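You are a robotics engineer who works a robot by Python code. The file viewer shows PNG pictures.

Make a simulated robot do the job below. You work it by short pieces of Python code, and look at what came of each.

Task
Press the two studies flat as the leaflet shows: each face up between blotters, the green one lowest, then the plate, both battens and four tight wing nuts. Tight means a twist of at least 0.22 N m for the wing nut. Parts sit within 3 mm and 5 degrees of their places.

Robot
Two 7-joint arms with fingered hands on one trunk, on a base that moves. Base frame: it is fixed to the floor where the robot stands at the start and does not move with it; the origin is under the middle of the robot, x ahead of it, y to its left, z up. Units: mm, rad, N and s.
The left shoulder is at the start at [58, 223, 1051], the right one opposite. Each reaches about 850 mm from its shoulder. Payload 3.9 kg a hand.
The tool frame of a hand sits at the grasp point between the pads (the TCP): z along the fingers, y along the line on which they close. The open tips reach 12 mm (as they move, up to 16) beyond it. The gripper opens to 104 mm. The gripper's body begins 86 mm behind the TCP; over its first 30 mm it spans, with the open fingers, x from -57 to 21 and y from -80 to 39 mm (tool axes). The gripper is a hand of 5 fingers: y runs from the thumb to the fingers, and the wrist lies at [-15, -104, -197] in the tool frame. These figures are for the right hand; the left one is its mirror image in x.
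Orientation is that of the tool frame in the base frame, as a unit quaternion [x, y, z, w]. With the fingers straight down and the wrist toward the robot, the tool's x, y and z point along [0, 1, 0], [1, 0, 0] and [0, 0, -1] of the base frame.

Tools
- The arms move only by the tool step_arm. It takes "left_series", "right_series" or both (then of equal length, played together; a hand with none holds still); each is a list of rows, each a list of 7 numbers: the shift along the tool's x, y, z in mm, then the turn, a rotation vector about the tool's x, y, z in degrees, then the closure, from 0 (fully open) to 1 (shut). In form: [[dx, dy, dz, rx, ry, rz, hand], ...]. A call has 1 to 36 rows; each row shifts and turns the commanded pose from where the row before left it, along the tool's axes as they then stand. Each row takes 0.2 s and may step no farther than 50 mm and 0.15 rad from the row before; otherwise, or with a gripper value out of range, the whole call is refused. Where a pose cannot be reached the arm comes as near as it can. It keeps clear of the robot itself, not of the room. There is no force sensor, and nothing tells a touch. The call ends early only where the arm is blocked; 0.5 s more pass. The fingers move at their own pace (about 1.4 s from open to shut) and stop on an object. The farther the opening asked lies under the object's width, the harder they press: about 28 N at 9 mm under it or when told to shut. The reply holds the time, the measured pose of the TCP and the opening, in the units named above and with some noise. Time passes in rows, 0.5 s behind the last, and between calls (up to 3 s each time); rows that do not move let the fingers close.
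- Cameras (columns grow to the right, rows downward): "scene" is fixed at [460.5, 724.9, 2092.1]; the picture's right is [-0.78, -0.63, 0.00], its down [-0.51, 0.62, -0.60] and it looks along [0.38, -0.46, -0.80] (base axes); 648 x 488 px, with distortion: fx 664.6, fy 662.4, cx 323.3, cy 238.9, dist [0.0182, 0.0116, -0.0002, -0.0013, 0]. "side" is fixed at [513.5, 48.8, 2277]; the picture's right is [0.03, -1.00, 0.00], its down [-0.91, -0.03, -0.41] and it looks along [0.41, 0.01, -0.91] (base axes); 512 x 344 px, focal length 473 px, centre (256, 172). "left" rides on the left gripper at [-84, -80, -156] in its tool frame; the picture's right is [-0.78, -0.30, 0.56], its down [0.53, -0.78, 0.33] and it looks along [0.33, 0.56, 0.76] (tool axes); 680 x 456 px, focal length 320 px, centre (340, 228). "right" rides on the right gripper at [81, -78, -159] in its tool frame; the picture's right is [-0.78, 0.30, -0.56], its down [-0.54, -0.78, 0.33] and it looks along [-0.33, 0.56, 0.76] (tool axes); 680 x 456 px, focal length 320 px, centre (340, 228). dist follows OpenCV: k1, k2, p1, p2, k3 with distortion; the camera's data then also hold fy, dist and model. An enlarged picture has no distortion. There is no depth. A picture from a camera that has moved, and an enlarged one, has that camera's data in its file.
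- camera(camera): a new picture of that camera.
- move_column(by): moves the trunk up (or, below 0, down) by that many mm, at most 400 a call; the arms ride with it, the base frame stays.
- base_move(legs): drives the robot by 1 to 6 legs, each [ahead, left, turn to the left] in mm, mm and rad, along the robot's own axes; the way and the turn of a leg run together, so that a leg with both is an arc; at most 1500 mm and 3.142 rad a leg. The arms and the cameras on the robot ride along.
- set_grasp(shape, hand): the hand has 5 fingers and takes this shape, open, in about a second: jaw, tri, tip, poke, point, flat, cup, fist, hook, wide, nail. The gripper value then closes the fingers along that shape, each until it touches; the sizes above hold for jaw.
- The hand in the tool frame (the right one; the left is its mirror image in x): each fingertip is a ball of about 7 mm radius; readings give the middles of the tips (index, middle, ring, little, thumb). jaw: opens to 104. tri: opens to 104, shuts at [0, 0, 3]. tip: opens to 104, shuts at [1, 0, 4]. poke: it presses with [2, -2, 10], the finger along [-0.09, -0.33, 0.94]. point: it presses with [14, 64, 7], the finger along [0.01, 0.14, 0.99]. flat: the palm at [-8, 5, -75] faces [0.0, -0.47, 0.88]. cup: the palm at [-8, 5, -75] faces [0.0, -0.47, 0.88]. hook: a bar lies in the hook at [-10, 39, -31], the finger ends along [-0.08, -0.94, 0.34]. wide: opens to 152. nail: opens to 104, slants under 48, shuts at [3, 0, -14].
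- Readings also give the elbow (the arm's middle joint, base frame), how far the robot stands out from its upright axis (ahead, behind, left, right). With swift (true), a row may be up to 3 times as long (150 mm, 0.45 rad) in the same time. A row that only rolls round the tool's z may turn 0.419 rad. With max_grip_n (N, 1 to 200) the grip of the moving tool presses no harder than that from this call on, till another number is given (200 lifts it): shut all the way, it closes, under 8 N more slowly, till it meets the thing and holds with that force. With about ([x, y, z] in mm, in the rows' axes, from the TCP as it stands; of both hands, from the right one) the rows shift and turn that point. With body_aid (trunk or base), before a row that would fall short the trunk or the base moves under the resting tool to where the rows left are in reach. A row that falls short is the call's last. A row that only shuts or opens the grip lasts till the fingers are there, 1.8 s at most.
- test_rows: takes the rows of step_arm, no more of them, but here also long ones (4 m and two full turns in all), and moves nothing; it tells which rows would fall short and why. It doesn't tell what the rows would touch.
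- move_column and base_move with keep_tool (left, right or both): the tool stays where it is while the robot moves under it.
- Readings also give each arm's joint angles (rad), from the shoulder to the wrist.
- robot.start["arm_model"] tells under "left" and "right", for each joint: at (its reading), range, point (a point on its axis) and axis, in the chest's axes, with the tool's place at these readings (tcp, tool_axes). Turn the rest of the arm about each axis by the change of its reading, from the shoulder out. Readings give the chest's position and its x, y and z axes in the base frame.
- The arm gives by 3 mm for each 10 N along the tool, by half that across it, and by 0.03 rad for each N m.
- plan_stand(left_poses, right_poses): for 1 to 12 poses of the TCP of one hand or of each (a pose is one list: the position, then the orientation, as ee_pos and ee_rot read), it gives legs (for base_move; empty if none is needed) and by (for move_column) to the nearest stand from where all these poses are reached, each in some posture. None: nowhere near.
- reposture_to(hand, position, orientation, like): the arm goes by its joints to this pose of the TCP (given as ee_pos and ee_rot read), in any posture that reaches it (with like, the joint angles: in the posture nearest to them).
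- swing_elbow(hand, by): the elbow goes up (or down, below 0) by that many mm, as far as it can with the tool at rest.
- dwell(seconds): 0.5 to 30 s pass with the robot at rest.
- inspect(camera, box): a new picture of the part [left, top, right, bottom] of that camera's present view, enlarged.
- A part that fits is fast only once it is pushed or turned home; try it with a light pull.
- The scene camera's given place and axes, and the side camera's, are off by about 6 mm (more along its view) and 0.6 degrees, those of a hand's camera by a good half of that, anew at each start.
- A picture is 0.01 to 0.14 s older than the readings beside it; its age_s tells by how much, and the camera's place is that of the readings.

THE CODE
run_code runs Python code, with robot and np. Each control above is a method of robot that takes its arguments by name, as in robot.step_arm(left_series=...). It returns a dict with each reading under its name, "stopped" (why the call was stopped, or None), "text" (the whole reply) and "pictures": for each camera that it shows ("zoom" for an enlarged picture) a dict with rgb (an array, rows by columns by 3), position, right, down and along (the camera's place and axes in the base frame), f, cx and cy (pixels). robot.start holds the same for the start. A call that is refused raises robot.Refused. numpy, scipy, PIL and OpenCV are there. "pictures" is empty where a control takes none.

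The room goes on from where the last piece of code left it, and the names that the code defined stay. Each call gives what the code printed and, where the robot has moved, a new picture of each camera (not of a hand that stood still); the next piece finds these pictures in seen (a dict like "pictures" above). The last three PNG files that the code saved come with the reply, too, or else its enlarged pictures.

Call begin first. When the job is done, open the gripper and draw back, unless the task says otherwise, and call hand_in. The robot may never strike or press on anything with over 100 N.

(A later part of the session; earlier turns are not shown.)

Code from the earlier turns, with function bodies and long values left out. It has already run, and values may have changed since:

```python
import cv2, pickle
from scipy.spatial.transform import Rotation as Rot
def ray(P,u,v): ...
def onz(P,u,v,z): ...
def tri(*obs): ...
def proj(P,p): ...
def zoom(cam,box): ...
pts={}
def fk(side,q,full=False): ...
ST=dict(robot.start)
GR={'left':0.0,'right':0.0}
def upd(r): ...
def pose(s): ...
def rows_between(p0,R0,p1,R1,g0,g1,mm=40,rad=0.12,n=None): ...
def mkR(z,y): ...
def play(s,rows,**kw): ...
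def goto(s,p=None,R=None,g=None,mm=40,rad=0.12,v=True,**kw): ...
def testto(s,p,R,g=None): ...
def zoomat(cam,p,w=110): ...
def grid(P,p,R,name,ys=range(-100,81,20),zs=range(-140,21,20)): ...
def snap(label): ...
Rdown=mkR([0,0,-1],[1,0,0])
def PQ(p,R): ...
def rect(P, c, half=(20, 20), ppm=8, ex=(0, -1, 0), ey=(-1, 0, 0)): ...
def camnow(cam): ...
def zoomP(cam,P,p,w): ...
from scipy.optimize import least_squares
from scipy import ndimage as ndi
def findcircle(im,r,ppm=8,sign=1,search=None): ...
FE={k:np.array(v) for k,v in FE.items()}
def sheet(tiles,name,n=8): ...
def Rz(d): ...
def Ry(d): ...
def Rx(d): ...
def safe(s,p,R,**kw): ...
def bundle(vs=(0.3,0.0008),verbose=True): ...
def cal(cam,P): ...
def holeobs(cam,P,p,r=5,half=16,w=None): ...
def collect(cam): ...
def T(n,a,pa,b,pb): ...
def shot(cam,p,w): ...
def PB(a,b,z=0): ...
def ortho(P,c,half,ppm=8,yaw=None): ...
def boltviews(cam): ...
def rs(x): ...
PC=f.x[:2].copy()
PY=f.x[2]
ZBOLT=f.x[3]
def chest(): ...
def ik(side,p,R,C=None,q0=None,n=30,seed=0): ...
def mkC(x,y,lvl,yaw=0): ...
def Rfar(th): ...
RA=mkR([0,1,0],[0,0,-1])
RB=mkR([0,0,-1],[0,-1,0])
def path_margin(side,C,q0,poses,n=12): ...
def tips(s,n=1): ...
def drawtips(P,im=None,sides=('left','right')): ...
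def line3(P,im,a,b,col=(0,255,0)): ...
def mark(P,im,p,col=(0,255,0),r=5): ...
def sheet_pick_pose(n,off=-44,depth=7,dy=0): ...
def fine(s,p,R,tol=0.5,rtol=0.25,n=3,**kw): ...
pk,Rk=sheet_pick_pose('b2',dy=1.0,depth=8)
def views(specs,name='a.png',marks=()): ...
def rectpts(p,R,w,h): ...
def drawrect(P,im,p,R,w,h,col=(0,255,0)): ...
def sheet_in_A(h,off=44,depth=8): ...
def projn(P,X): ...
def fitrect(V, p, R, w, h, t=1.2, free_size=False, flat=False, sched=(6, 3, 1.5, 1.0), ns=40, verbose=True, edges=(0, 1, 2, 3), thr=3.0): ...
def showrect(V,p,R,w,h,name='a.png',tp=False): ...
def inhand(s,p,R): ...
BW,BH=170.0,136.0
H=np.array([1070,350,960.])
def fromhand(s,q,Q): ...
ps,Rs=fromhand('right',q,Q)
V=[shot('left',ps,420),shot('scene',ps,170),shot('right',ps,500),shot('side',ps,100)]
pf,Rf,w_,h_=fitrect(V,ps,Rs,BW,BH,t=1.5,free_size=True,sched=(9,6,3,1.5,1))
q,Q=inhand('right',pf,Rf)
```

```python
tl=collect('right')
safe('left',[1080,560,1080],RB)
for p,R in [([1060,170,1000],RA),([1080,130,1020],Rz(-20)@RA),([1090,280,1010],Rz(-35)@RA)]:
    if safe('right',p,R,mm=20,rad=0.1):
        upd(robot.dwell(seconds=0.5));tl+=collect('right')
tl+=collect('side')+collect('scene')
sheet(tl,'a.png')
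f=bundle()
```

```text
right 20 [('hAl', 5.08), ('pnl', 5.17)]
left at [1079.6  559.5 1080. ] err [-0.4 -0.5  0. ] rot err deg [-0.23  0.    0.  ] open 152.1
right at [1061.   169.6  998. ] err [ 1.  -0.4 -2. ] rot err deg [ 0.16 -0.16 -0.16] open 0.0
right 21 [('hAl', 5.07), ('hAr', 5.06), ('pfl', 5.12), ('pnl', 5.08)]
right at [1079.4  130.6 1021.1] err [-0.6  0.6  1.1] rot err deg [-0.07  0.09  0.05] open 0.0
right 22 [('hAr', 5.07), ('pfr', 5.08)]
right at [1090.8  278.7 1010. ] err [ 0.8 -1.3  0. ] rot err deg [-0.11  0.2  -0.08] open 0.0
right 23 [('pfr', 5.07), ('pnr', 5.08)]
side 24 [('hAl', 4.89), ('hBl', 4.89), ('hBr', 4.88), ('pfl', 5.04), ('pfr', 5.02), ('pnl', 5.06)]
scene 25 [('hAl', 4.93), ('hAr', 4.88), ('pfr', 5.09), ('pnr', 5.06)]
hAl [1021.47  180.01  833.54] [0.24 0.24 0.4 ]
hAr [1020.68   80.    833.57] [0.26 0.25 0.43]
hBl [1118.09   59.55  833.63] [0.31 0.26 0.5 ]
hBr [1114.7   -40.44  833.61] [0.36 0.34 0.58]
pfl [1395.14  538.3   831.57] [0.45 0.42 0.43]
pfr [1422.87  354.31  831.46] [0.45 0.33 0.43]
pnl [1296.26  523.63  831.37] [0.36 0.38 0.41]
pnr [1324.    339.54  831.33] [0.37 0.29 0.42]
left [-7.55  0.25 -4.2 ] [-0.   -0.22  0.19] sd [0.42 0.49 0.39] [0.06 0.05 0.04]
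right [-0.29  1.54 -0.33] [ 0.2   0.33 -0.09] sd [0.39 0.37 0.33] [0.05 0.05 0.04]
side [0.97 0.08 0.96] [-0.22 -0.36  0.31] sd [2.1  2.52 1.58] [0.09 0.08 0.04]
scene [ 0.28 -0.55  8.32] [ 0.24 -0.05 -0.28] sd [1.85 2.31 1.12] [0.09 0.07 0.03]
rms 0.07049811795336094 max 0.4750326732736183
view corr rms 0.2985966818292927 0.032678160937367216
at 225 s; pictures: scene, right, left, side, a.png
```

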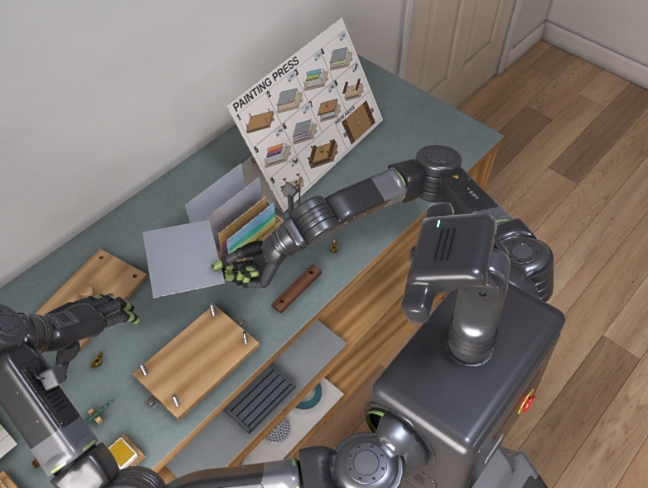

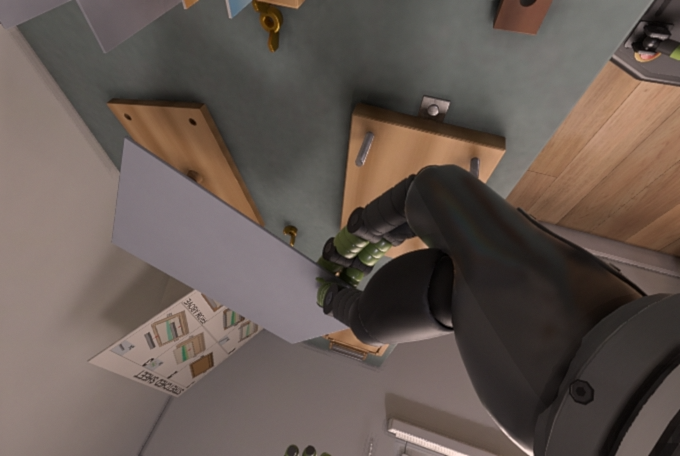

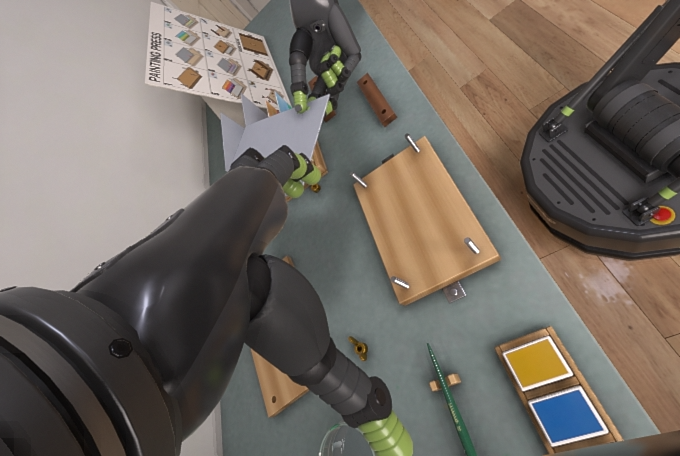

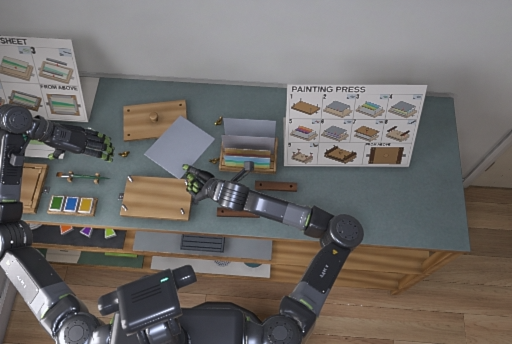

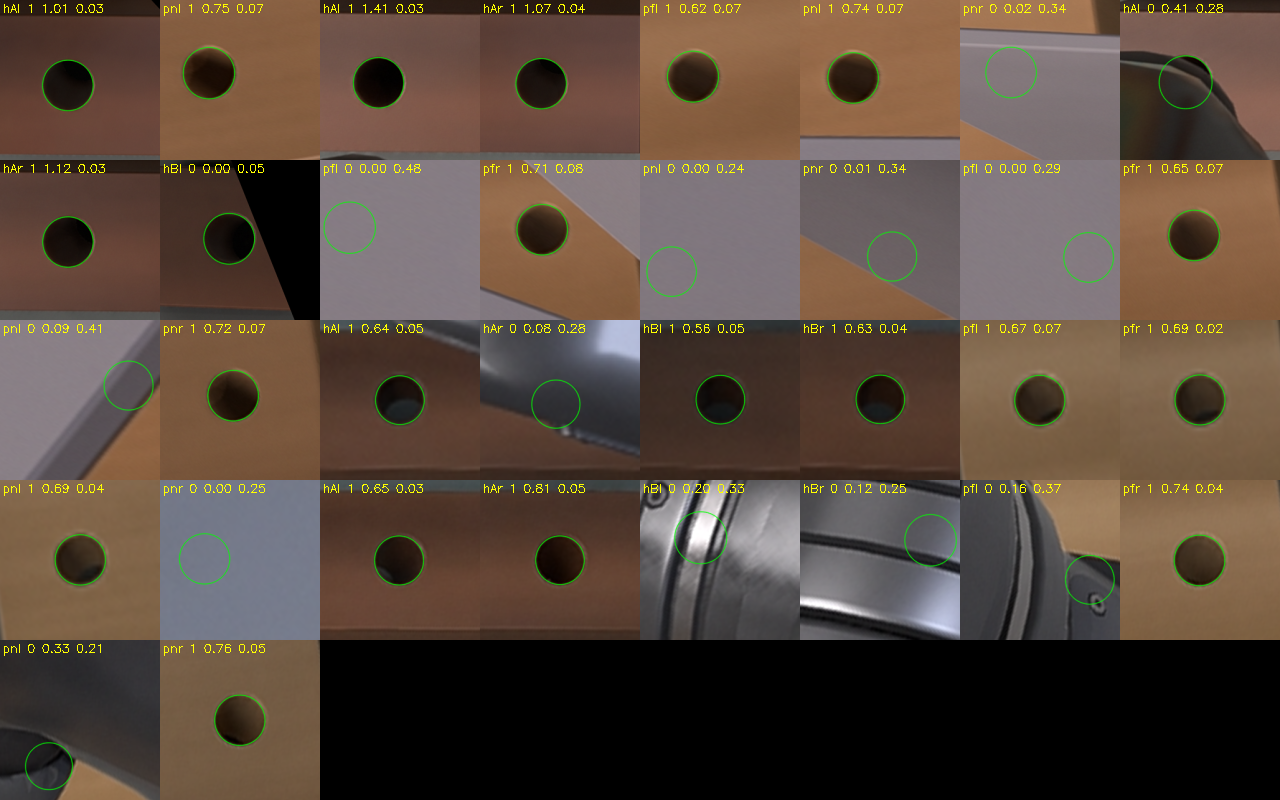

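```python
ZT=821.5;ZB=837.5;ZBOLT+=1.6;PC=PC+[0.0,0.1]
for k in pts: pts[k]=pts[k]+[0,0,1.6]
RS_H=np.column_stack([[-1,0,0],[0,-1,0],[0,0,1.]])   # sheet frame at the hand-over: top edge to the robot's right
def hand_for(q,Q,p,R):
    Rh=R@Q.T;return p-Rh@q,Rh
q=np.array([45,-2.5,61.]);Q=Rot.from_rotvec(np.radians([3.7,-0.9,1.0])).as_matrix()@np.array([[-1,0,0],[0,-1*0,-1],[0,-1,0.]])
H=np.array([1070,360,950.])
pa,Ra=hand_for(q,Q,H,RS_H)
safe('right',pa+[0,-40,50],Ra,mm=20,rad=0.1);safe('right',pa,Ra,mm=20)
safe('left',H+[0,0,60],RB)
upd(robot.dwell(seconds=1))
def meas_sheet(s,q,Q,w,h,cams,t=1.5,sched=(5,3,1.5,1),**kw):
    ps,Rs=fromhand(s,q,Q);W={'left':520,'right':520,'scene':170,'side':100}
    V=[shot(c,ps,W[c]) for c in cams];V=[v for v in V if v is not None]
    pf,Rf,w_,h_=fitrect(V,ps,Rs,w,h,t=t,sched=sched,**kw)
    showrect(V,pf,Rf,w_,h_);q,Q=inhand(s,pf,Rf)
    return pf,Rf,q,Q,V
pf,Rf,q,Q,V=meas_sheet('right',q,Q,BW,BH,['left','scene','right','side'])
print(q,np.degrees(Rot.from_matrix(Rf@RS_H.T).as_rotvec()))
```

```text
right at [1023.8  261.3 1000.1] err [-0.26  1.65 -0.53] rot err deg [ 0.21 -0.13  0.1 ] open 0.0
right at [1024.6  298.9  951.6] err [ 0.54 -0.75  0.97] rot err deg [-0.11  0.35  0.08] open 0.0
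left at [1070.6  360.3 1008.8] err [ 0.6  0.3 -1.2] rot err deg [0.11 0.23 0.  ] open 152.1
fit [1070.09  358.29  947.29] size 170.0 136.0 inliers [[15, 0, 38, 5], [35, 40, 33, 13], [29, 33, 12, 14], [34, 37, 24, 3]] med 0.14
[45.43 -0.47 61.49] [-0.7   3.61  0.23]
at 231 s; pictures: scene, right, left, side, a.png
```

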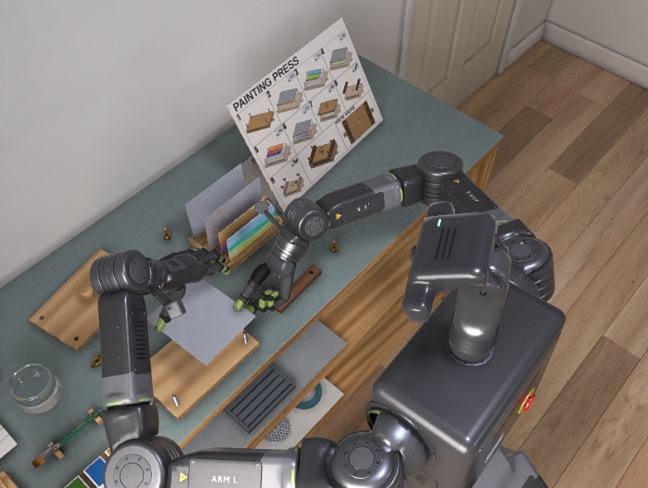

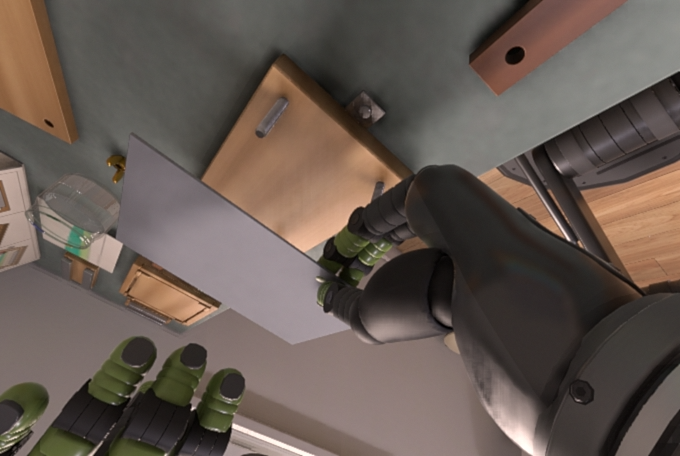

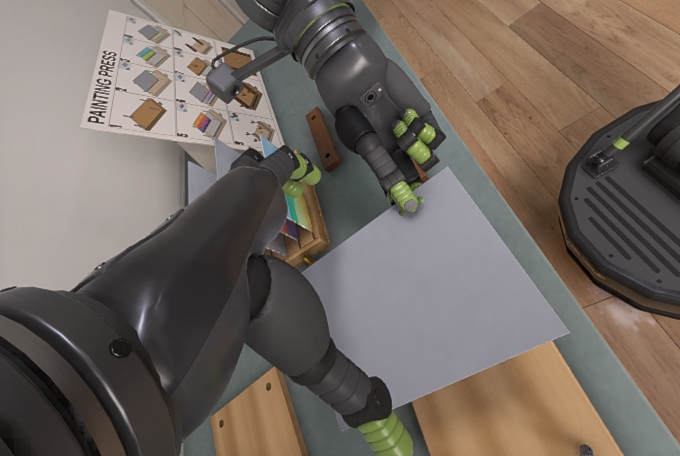

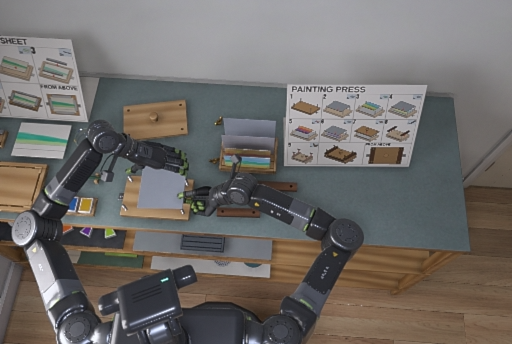

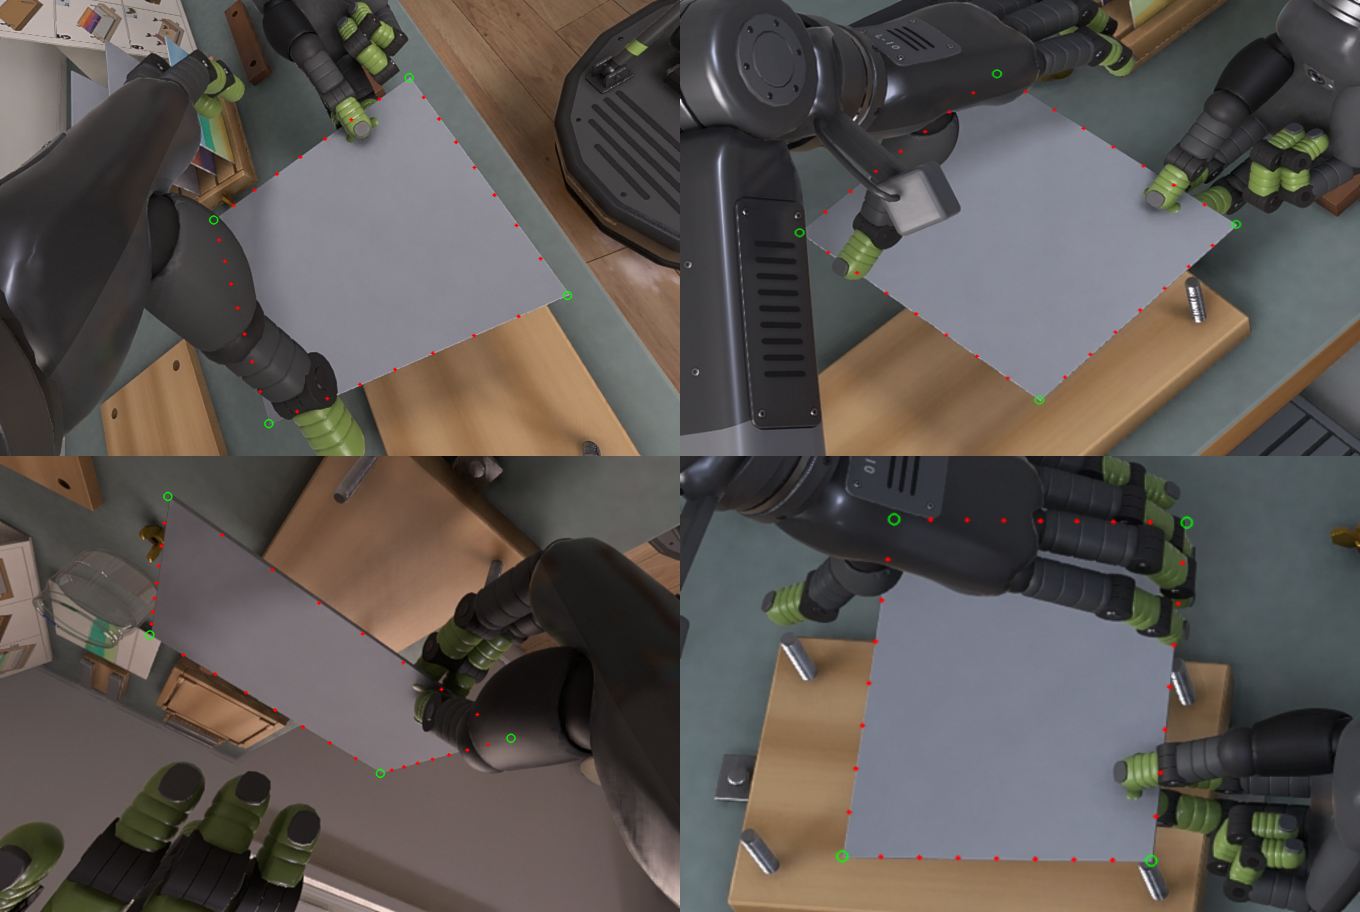

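```python
QB=np.diag([-1.,1,-1])   # sheet frame in the left tool frame
pa,Ra=hand_for(q,Q,H,Ry(-0.8)@RS_H)
goto('right',pa,Ra,mm=10,rad=0.05)
pf,Rf,q,Q,V=meas_sheet('right',q,Q,BW,BH,['left','scene','right','side'])
print(q,np.degrees(Rot.from_matrix(Rf@RS_H.T).as_rotvec()))
qB=np.array([1,0,-9.5-0.75])
pb,Rb=hand_for(qB,QB,pf,Rf)
goto('left',pb+[0,0,20],Rb,mm=15)
goto('left',pb,Rb,mm=8);fine('left',pb,Rb,tol=0.8,rtol=0.5,n=1)
pf,Rf,q,Q,V=meas_sheet('right',q,Q,BW,BH,['left','scene','right','side'])
print('in B',inhand('left',pf,Rf)[0],np.degrees(Rot.from_matrix(inhand('left',pf,Rf)[1]@QB.T).as_rotvec()))
play('left',[[0,0,0,0,0,0,0.3]],max_grip_n=6)
upd(robot.dwell(seconds=0.5))
print(ST['left_opening'],ST['left_fingertips'])
pf,Rf,q,Q,V=meas_sheet('right',q,Q,BW,BH,['left','scene','right','side'])
print('in B',inhand('left',pf,Rf)[0],np.degrees(Rot.from_matrix(inhand('left',pf,Rf)[1]@QB.T).as_rotvec()))
tl_=tips('left')
views([('right',tl_[1],260),('left',tl_[4],170)],'b.png')
```

```text
right at [1023.1  299.3  948.7] err [-0.2  -0.18  0.01] rot err deg [ 0.16 -0.4  -0.17] open 0.0
fit [1069.69  359.82  951.51] size 170.0 136.0 inliers [[10, 0, 35, 3], [36, 40, 31, 12], [35, 33, 25, 26], [30, 38, 28, 8]] med 0.16
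[45.25 -1.5  61.58] [ 0.32 -1.19 -0.02]
left at [1069.3  359.4  961.3] err [ 0.39 -0.48  0.06] rot err deg [0.25 0.27 0.03] open 152.1
left at [1068.6  361.3  941.4] err [-0.31  1.42  0.16] rot err deg [ 0.02 -0.42  0.02] open 152.1
left fine [1069.6  359.9  942. ] err [0.69 0.02 0.76] rot [-0.21 -0.07  0.02]
fit [1069.36  360.08  951.23] size 170.0 136.0 inliers [[3, 40, 25, 2], [29, 39, 21, 4], [8, 33, 6, 26], [20, 34, 22, 13]] med 0.13
in B [-0.04 -0.2  -9.23] [ 0.04 -0.17  0.05]
114.6 [[-6.0, 63.7, -1.1], [11.7, 58.7, 3.3], [27.4, 62.4, -1.1], [43.7, 56.5, -19.1], [-0.4, -61.0, -1.0]]
fit [1066.29  360.58  951.63] size 170.0 136.0 inliers [[2, 1, 10, 4], [4, 1, 10, 7], [10, 5, 21, 10], [4, 2, 10, 3]] med 0.24
in B [-3.01 -1.09 -9.3 ] [ 0.54  0.38 -0.39]
at 237 s; pictures: scene, right, left, side, a.png, b.png
```

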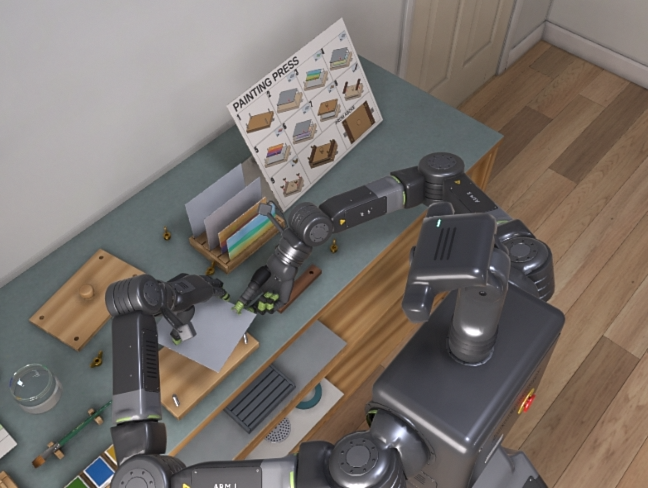

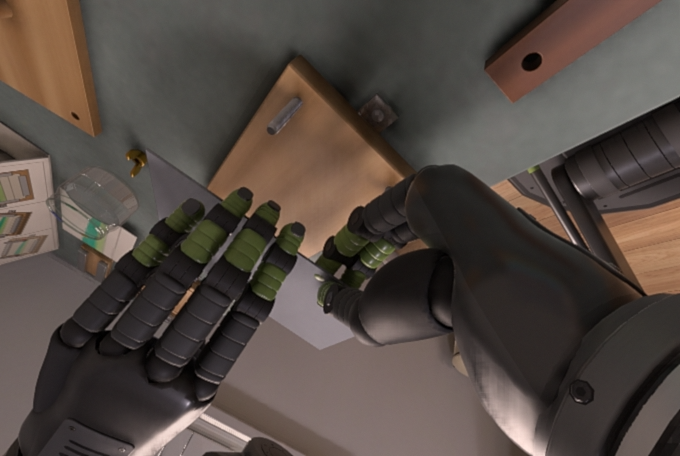

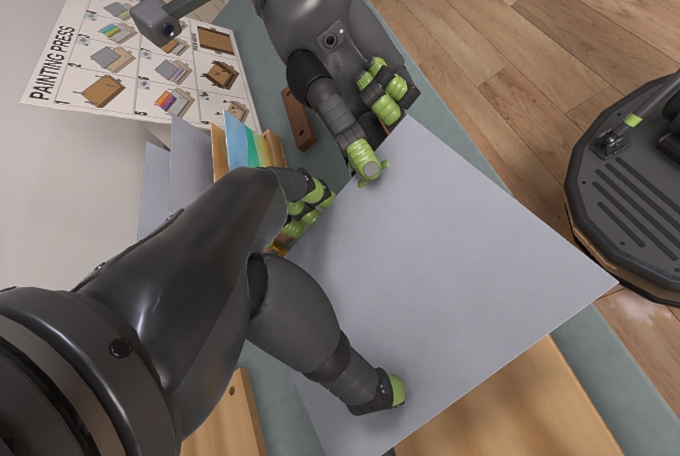

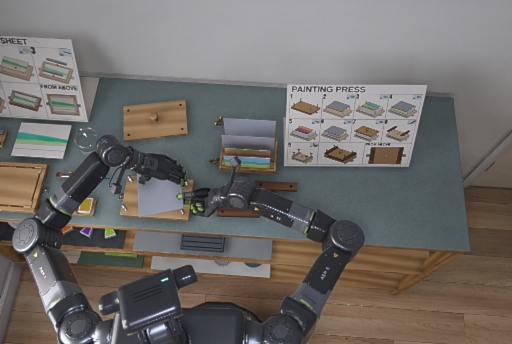

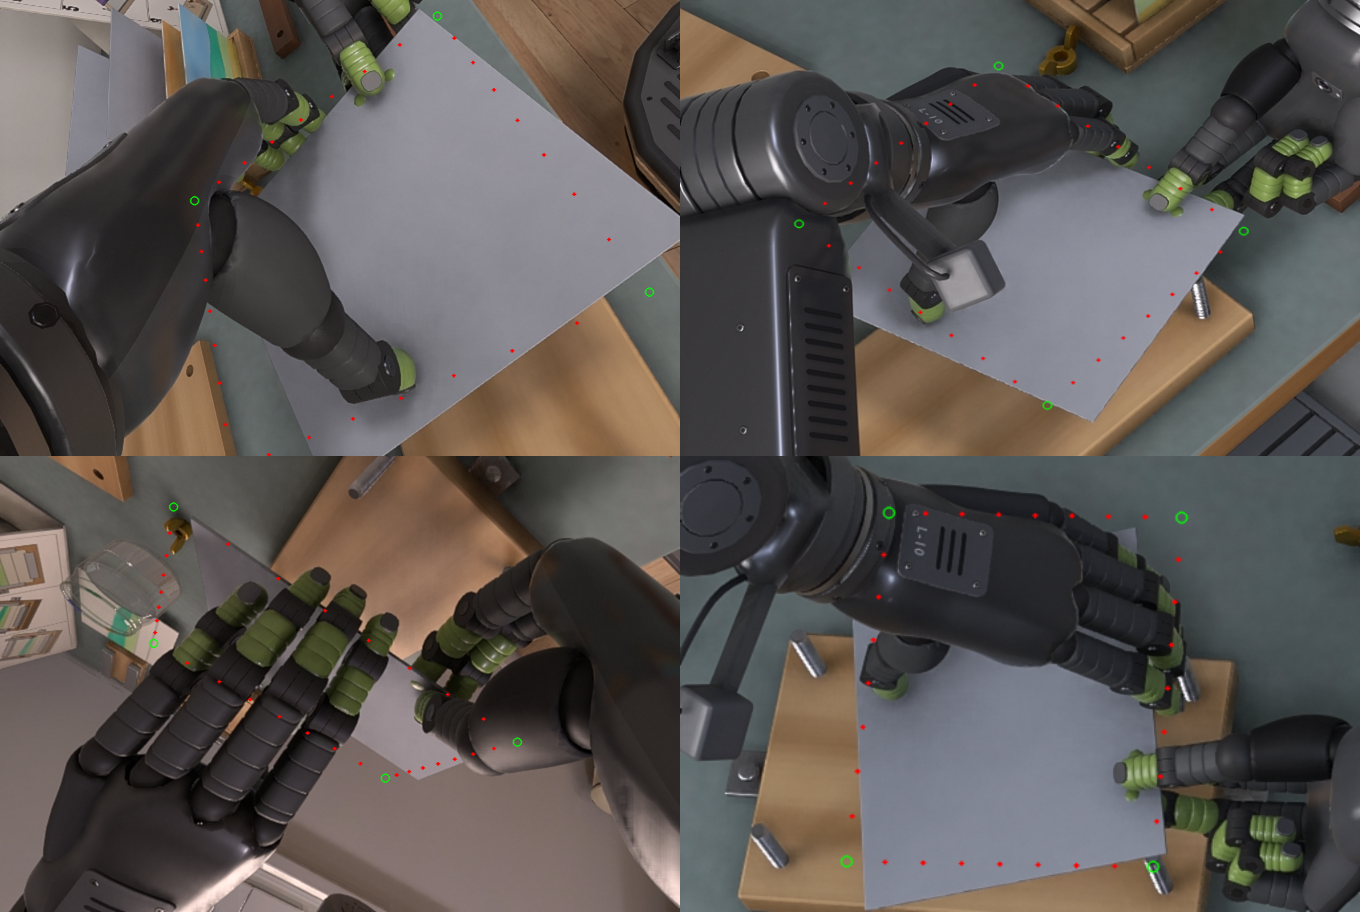

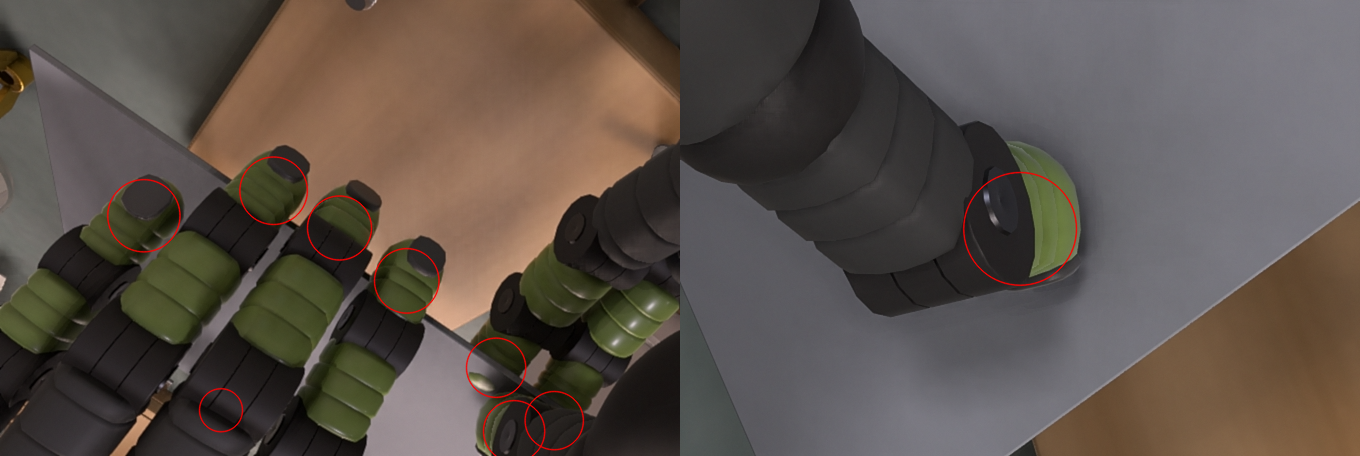

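```python
play('left',[[0,0,0,0,0,0,0]])
p,R=pose('left');goto('left',p+[0,0,40],R,mm=10)
safe('left',H+[30,90,110],RB)
upd(robot.set_grasp(shape='poke',hand='left'));GR['left']=0
ph,Rh=pose('right');ps,Rs=fromhand('right',q,Q)
V=[shot('left',ps,520),shot('scene',ps,170),shot('right',ps,520),shot('side',ps,100)]
sheet([cv2.resize(a['rgb'],(680,456)) for a in V],'a.png',2)
```

```text
left at [1068.4  357.5  981. ] err [-1.1 -2.6 -0.9] rot err deg [-0.12 -0.23  0.11] open 151.4
left at [1099.1  450.8 1059.8] err [-0.9  0.8 -0.2] rot err deg [ 0.    0.11 -0.23] open 151.4
at 242 s; pictures: scene, left, side, a.png
```

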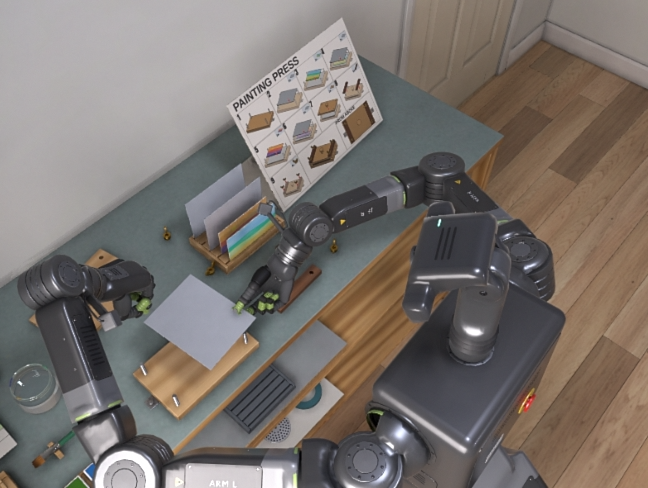

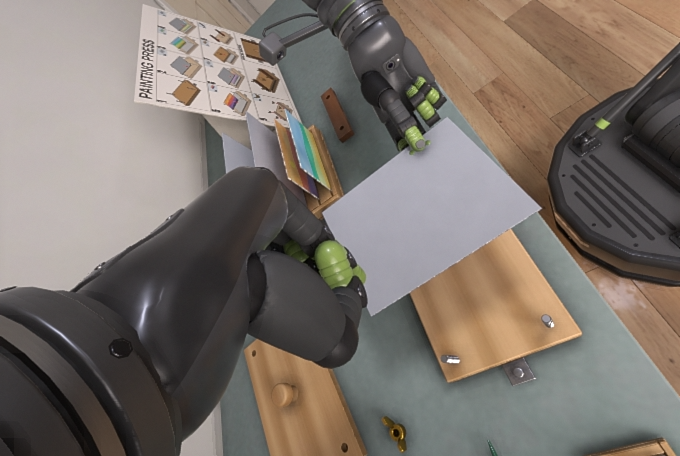

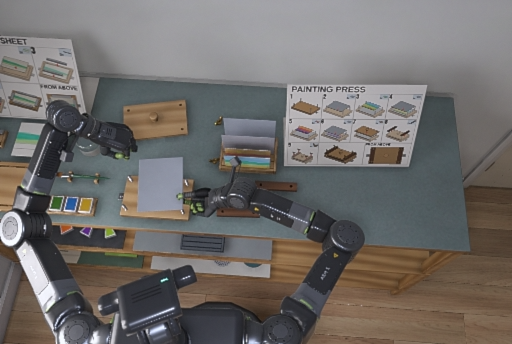

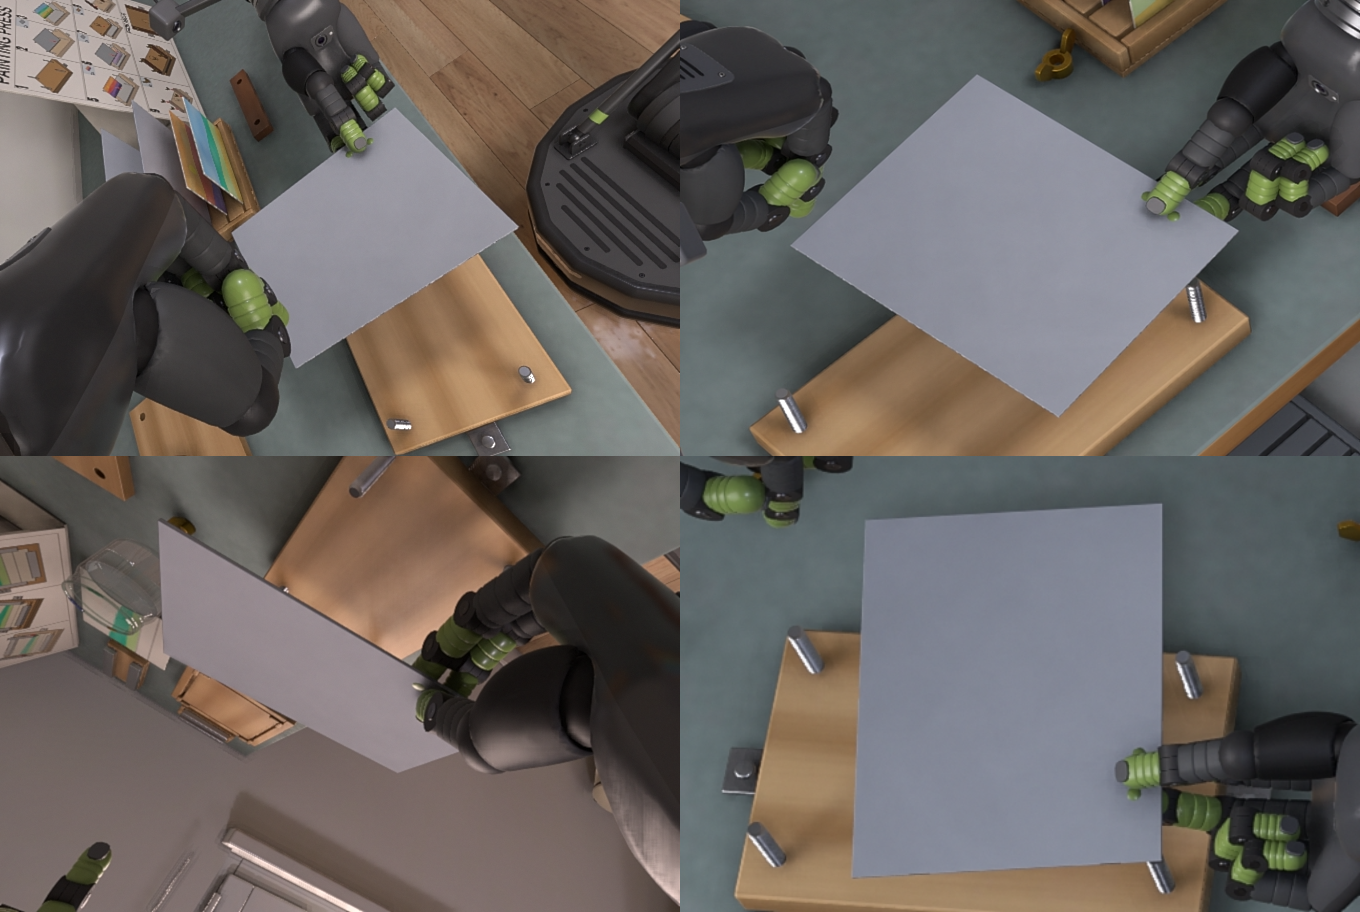

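```python
pv=ph+Rh@[0,0,3.5]
ps2=pv+Rz(3.5)@(ps-pv)+[-2,0,-2];Rs2=Rz(3.5)@RS_H
pf,Rf,w_,h_=fitrect(V,ps2,Rs2,BW,BH,t=1.5,sched=(12,8,5,3,1.5,1))
showrect(V,pf,Rf,w_,h_);q,Q=inhand('right',pf,Rf);print(q,Q.round(3))
def lay_pose(h,tilt,zs,t,top_near=True,lift=0,da=0,db=0):
    # sheet whose far edge rests on the level zs, near edge raised; returns top-face middle and frame
    R0=Rz(PY)@Ry(tilt)
    far=PB(h/2+da,db,zs+lift)
    c=far+R0@[-h/2,0,t]
    F=np.column_stack([[0,1,0],[-1,0,0],[0,0,1.]]) if top_near else np.column_stack([[0,-1,0],[1,0,0],[0,0,1.]])
    return c,R0@F
c,Rc=lay_pose(BH,16,ZB,1.5,lift=60);pa,Ra=hand_for(q,Q,c,Rc);print(pa,Ra)
print(testto('right',pa,Ra))
c0,Rc0=lay_pose(BH,16,ZB,1.5);p0,R0=hand_for(q,Q,c0,Rc0)
print(path_margin('right',chest(),ST['right_joint angles'],[(pa,Ra),(p0,R0),(p0+[-40,0,0],R0)]))
```

```text
fit [1064.33  364.1   951.29] size 170.0 136.0 inliers [[39, 0, 29, 2], [40, 40, 38, 40], [12, 30, 6, 3], [40, 36, 35, 40]] med 0.12
[39.77 -1.62 65.09] [[-0.99  0.1   0.04]
 [-0.03  0.05 -1.  ]
 [-0.1  -0.99 -0.04]]
[1012.11  444.09  934.15] [[-0.14 -0.32  0.94]
 [-0.99 -0.02 -0.15]
 [ 0.07 -0.95 -0.32]]
right hand would fall short: row 13 (row 13: joint 2 at its end (1 is at the shoulder); short by 11.0 mm and 0.14 rad; no clear posture reaches the last pose from here; it does with the base 71.0 mm ahead and 71.0 to the left; it does with the tool turned by [0.087, 0.192, 0.157] rad about the base axes; with body_aid the robot looks for a place from which the rows are in reach)
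right fingertips at the last pose, as now bent (base frame): [[1013.0, 435.0, 928.0], [1016.0, 453.0, 928.0], [955.0, 479.0, 958.0], [953.0, 492.0, 960.0], [1016.0, 444.0, 939.0]]
[('fail', 11, [1.3, -0.3, -1.4, 1.5, -2.6, 1.8, 1.4])]
at 242 s; pictures: scene, side, a.png
```

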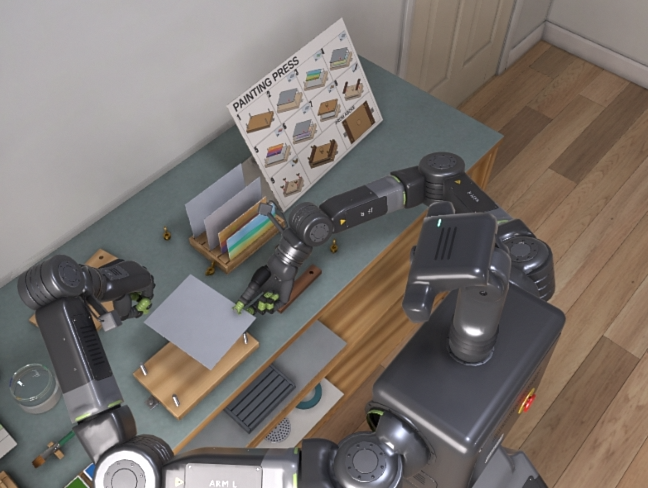

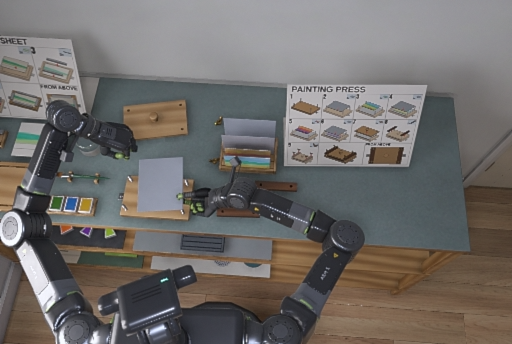

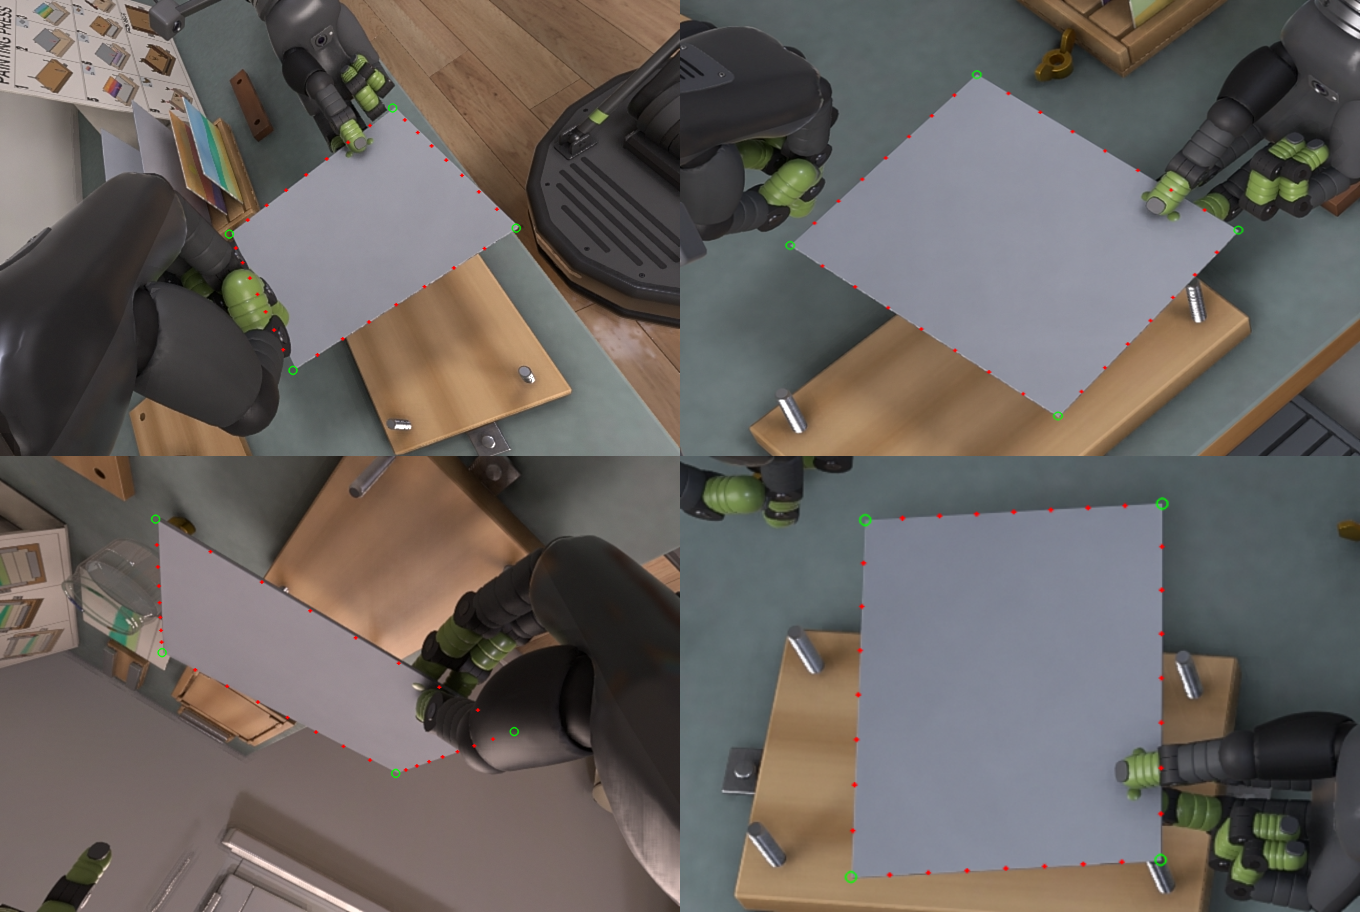

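```python
def best(side,p,R,C,seeds):
    o=[]
    for s in seeds: o+=ik(side,p,R,C,q0=s)
    o.sort(key=lambda t:-t[0]);return o[0] if o else (-1,np.zeros(7),np.zeros(3))
sRlay=[[1.0,0.3,-0.8,1.9,-2.4,1.5,0.9],[0.6,0.2,-0.5,1.8,-2.6,1.5,0.8],[1.3,0.3,-1.2,1.7,-2.3,1.6,1.0]]
sLpin=[[1.3,0.6,-1.0,1.6,1.7,-1.5,-0.7],[1.3,0.4,-1.2,1.6,1.2,-1.5,0.2]]
sLlay=[[1.0,0.3,-0.8,1.9,0.8,-1.5,-2.3],[0.6,0.4,-0.6,1.8,0.8,-1.3,-2.4],[1.0,0.3,-0.8,1.9,-2.4,1.5,0.9]]
sRpin=[[1.3,0.6,-1.0,1.6,-1.5,1.5,-2.9],[1.3,0.4,-1.2,1.6,-2.0,1.5,-2.6]]
Rlay=Rz(PY)@mkR([np.cos(.35),0,-np.sin(.35)],[0,0,-1])
for x in (440,500,560):
    for y in (300,400,480,560):
        C=mkC(x,y,1)
        a=best('right',p0,R0,C,sRlay);a2=best('right',PB(-60,0,872),Rlay,C,sRlay);b=best('left',PB(60,20,850),Rz(20)@RB,C,sLpin)
        c=best('left',PB(-40,0,872),Rlay,C,sLlay);d=best('right',PB(42,0,850),Rz(35)@Rdown,C,sRpin)
        print(x,y,'Rlay %.2f'%a[0],a[1].round(1),'ctr %.2f'%a2[0],'Lpin %.2f'%b[0],'| Llay %.2f'%c[0],c[1].round(1),'Rpin %.2f'%d[0],d[1].round(1))
```

```text
440 300 Rlay 0.05 [ 1.3 -0.4 -1.4  0.9 -2.6  1.5  1.4] ctr 0.26 Lpin -1.00 | Llay 0.44 [ 0.9  0.4 -1.   1.7  0.5 -1.6 -2.2] Rpin -1.00 [0. 0. 0. 0. 0. 0. 0.]
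440 400 Rlay 0.24 [ 1.2 -0.  -1.4  1.4 -2.6  1.6  1.4] ctr 0.29 Lpin -1.00 | Llay 0.41 [ 1.   0.1 -1.1  1.5  0.4 -1.6 -2.1] Rpin -1.00 [0. 0. 0. 0. 0. 0. 0.]
440 480 Rlay 0.26 [ 1.2  0.2 -1.3  1.6 -2.6  1.6  1.4] ctr 0.32 Lpin -1.00 | Llay 0.32 [ 1.1 -0.1 -1.1  1.3  0.4 -1.6 -2.1] Rpin -1.00 [0. 0. 0. 0. 0. 0. 0.]
440 560 Rlay 0.28 [ 1.2  0.4 -1.3  1.7 -2.6  1.6  1.3] ctr 0.37 Lpin -1.00 | Llay 0.07 [ 1.1 -0.3 -1.2  1.  -2.8  1.5  1.1] Rpin -1.00 [0. 0. 0. 0. 0. 0. 0.]
500 300 Rlay 0.10 [ 1.2 -0.3 -1.4  1.2 -2.6  1.7  1.5] ctr 0.24 Lpin 0.78 | Llay 0.34 [ 0.9  0.4 -1.   2.   0.5 -1.7 -2.1] Rpin 0.27 [ 1.3  0.  -1.3  1.1 -2.2  1.  -2.7]
500 400 Rlay 0.22 [ 1.2  0.  -1.4  1.6 -2.6  1.8  1.5] ctr 0.26 Lpin 0.57 | Llay 0.29 [ 1.   0.2 -1.1  1.8  0.4 -1.7 -2. ] Rpin 0.18 [ 1.2  0.3 -1.2  1.3 -2.2  1.1 -2.8]
500 480 Rlay 0.23 [ 1.2  0.3 -1.4  1.8 -2.6  1.8  1.5] ctr 0.29 Lpin 0.36 | Llay 0.30 [ 1.  -0.  -1.2  1.6  0.3 -1.7 -2. ] Rpin 0.06 [ 1.2  0.5 -1.1  1.4 -2.1  1.1 -2.9]
500 560 Rlay 0.26 [ 1.1  0.5 -1.3  2.  -2.6  1.7  1.4] ctr 0.33 Lpin -1.00 | Llay 0.12 [ 1.1 -0.3 -1.2  1.3  0.3 -1.6 -1.9] Rpin -1.00 [0. 0. 0. 0. 0. 0. 0.]
560 300 Rlay 0.11 [ 1.2 -0.3 -1.5  1.4 -2.7  1.9  1.6] ctr 0.17 Lpin 0.84 | Llay 0.23 [ 0.8  0.5 -1.   2.2  0.4 -1.8 -2. ] Rpin 0.48 [ 1.3  0.1 -1.3  1.4 -2.3  1.1 -2.5]
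560 400 Rlay 0.08 [ 1.1  0.  -1.5  1.8 -2.6  1.9  1.6] ctr 0.16 Lpin 0.74 | Llay 0.16 [ 0.9  0.2 -1.2  2.   0.3 -1.8 -1.9] Rpin 0.38 [ 1.2  0.4 -1.2  1.6 -2.3  1.1 -2.6]
560 480 Rlay 0.09 [ 1.1  0.3 -1.4  2.  -2.6  1.9  1.6] ctr 0.22 Lpin 0.55 | Llay 0.17 [ 0.9 -0.  -1.2  1.7  0.3 -1.8 -1.9] Rpin 0.24 [ 1.2  0.6 -1.2  1.7 -2.2  1.1 -2.8]
560 560 Rlay 0.16 [ 1.1  0.5 -1.4  2.2 -2.6  1.8  1.5] ctr 0.22 Lpin 0.32 | Llay 0.14 [ 1.  -0.3 -1.3  1.5  0.3 -1.8 -1.8] Rpin 0.08 [ 1.1  0.8 -1.1  1.7 -2.1  1.  -2.9]
at 242 s; pictures: none, as the robot has not moved
```

```python
p,R=pose('right');goto('right',p+[0,0,40],R,mm=15)
def drive_to(x,y,h=0,**kw):
    X,Y,Hd=ST['robot x, y, heading'];d=Rz(-np.degrees(Hd))[:2,:2]@[x-X,y-Y]
    legs=[[float(d[0]),float(d[1]),0.0]]
    if abs(h-Hd)>0.02: legs.append([0.0,0.0,float(h-Hd)])
    upd(robot.base_move(legs=legs,**kw));print('robot',ST['robot x, y, heading'],'chest',ST['chest position'])
drive_to(505,405)
def check(cam,keys=None):
    P=camnow(cam)
    for k,p in FE.items():
        if keys and k not in keys: continue
        o=holeobs(cam,P,p)
        if o and o[4]>0.35 and o[5]<0.1: print(cam,k,(o[2]-p)[:2],end='; ')
    print()
check('left');check('right')
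c,Rc=lay_pose(BH,16,ZB,1.5,lift=70);pa,Ra=hand_for(q,Q,c,Rc)
print(testto('right',pa,Ra))
```

```text
right at [1025.   300.3  989.8] err [2.  0.3 0.5] rot err deg [-0.01  0.    0.16] open 0.0
robot [507.6, 408.0, 0.007] chest [497.3, 405.6, 1143.3]
left hAl [-0.54 -0.05]; left hAr [-0.54 -0.25]; left hBl [-0.44 -0.24]; left hBr [-0.34 -0.6 ]; left pfl [-1.45 -0.01]; 

every row is in reach
right fingertips at the last pose, as now bent (base frame): [[1012.0, 435.0, 940.0], [1015.0, 451.0, 938.0], [955.0, 479.0, 968.0], [953.0, 491.0, 970.0], [1016.0, 444.0, 950.0]]
at 245 s; pictures: scene, right, left, side, 523_zoom.png, 524_zoom.png, 525_zoom.png
```

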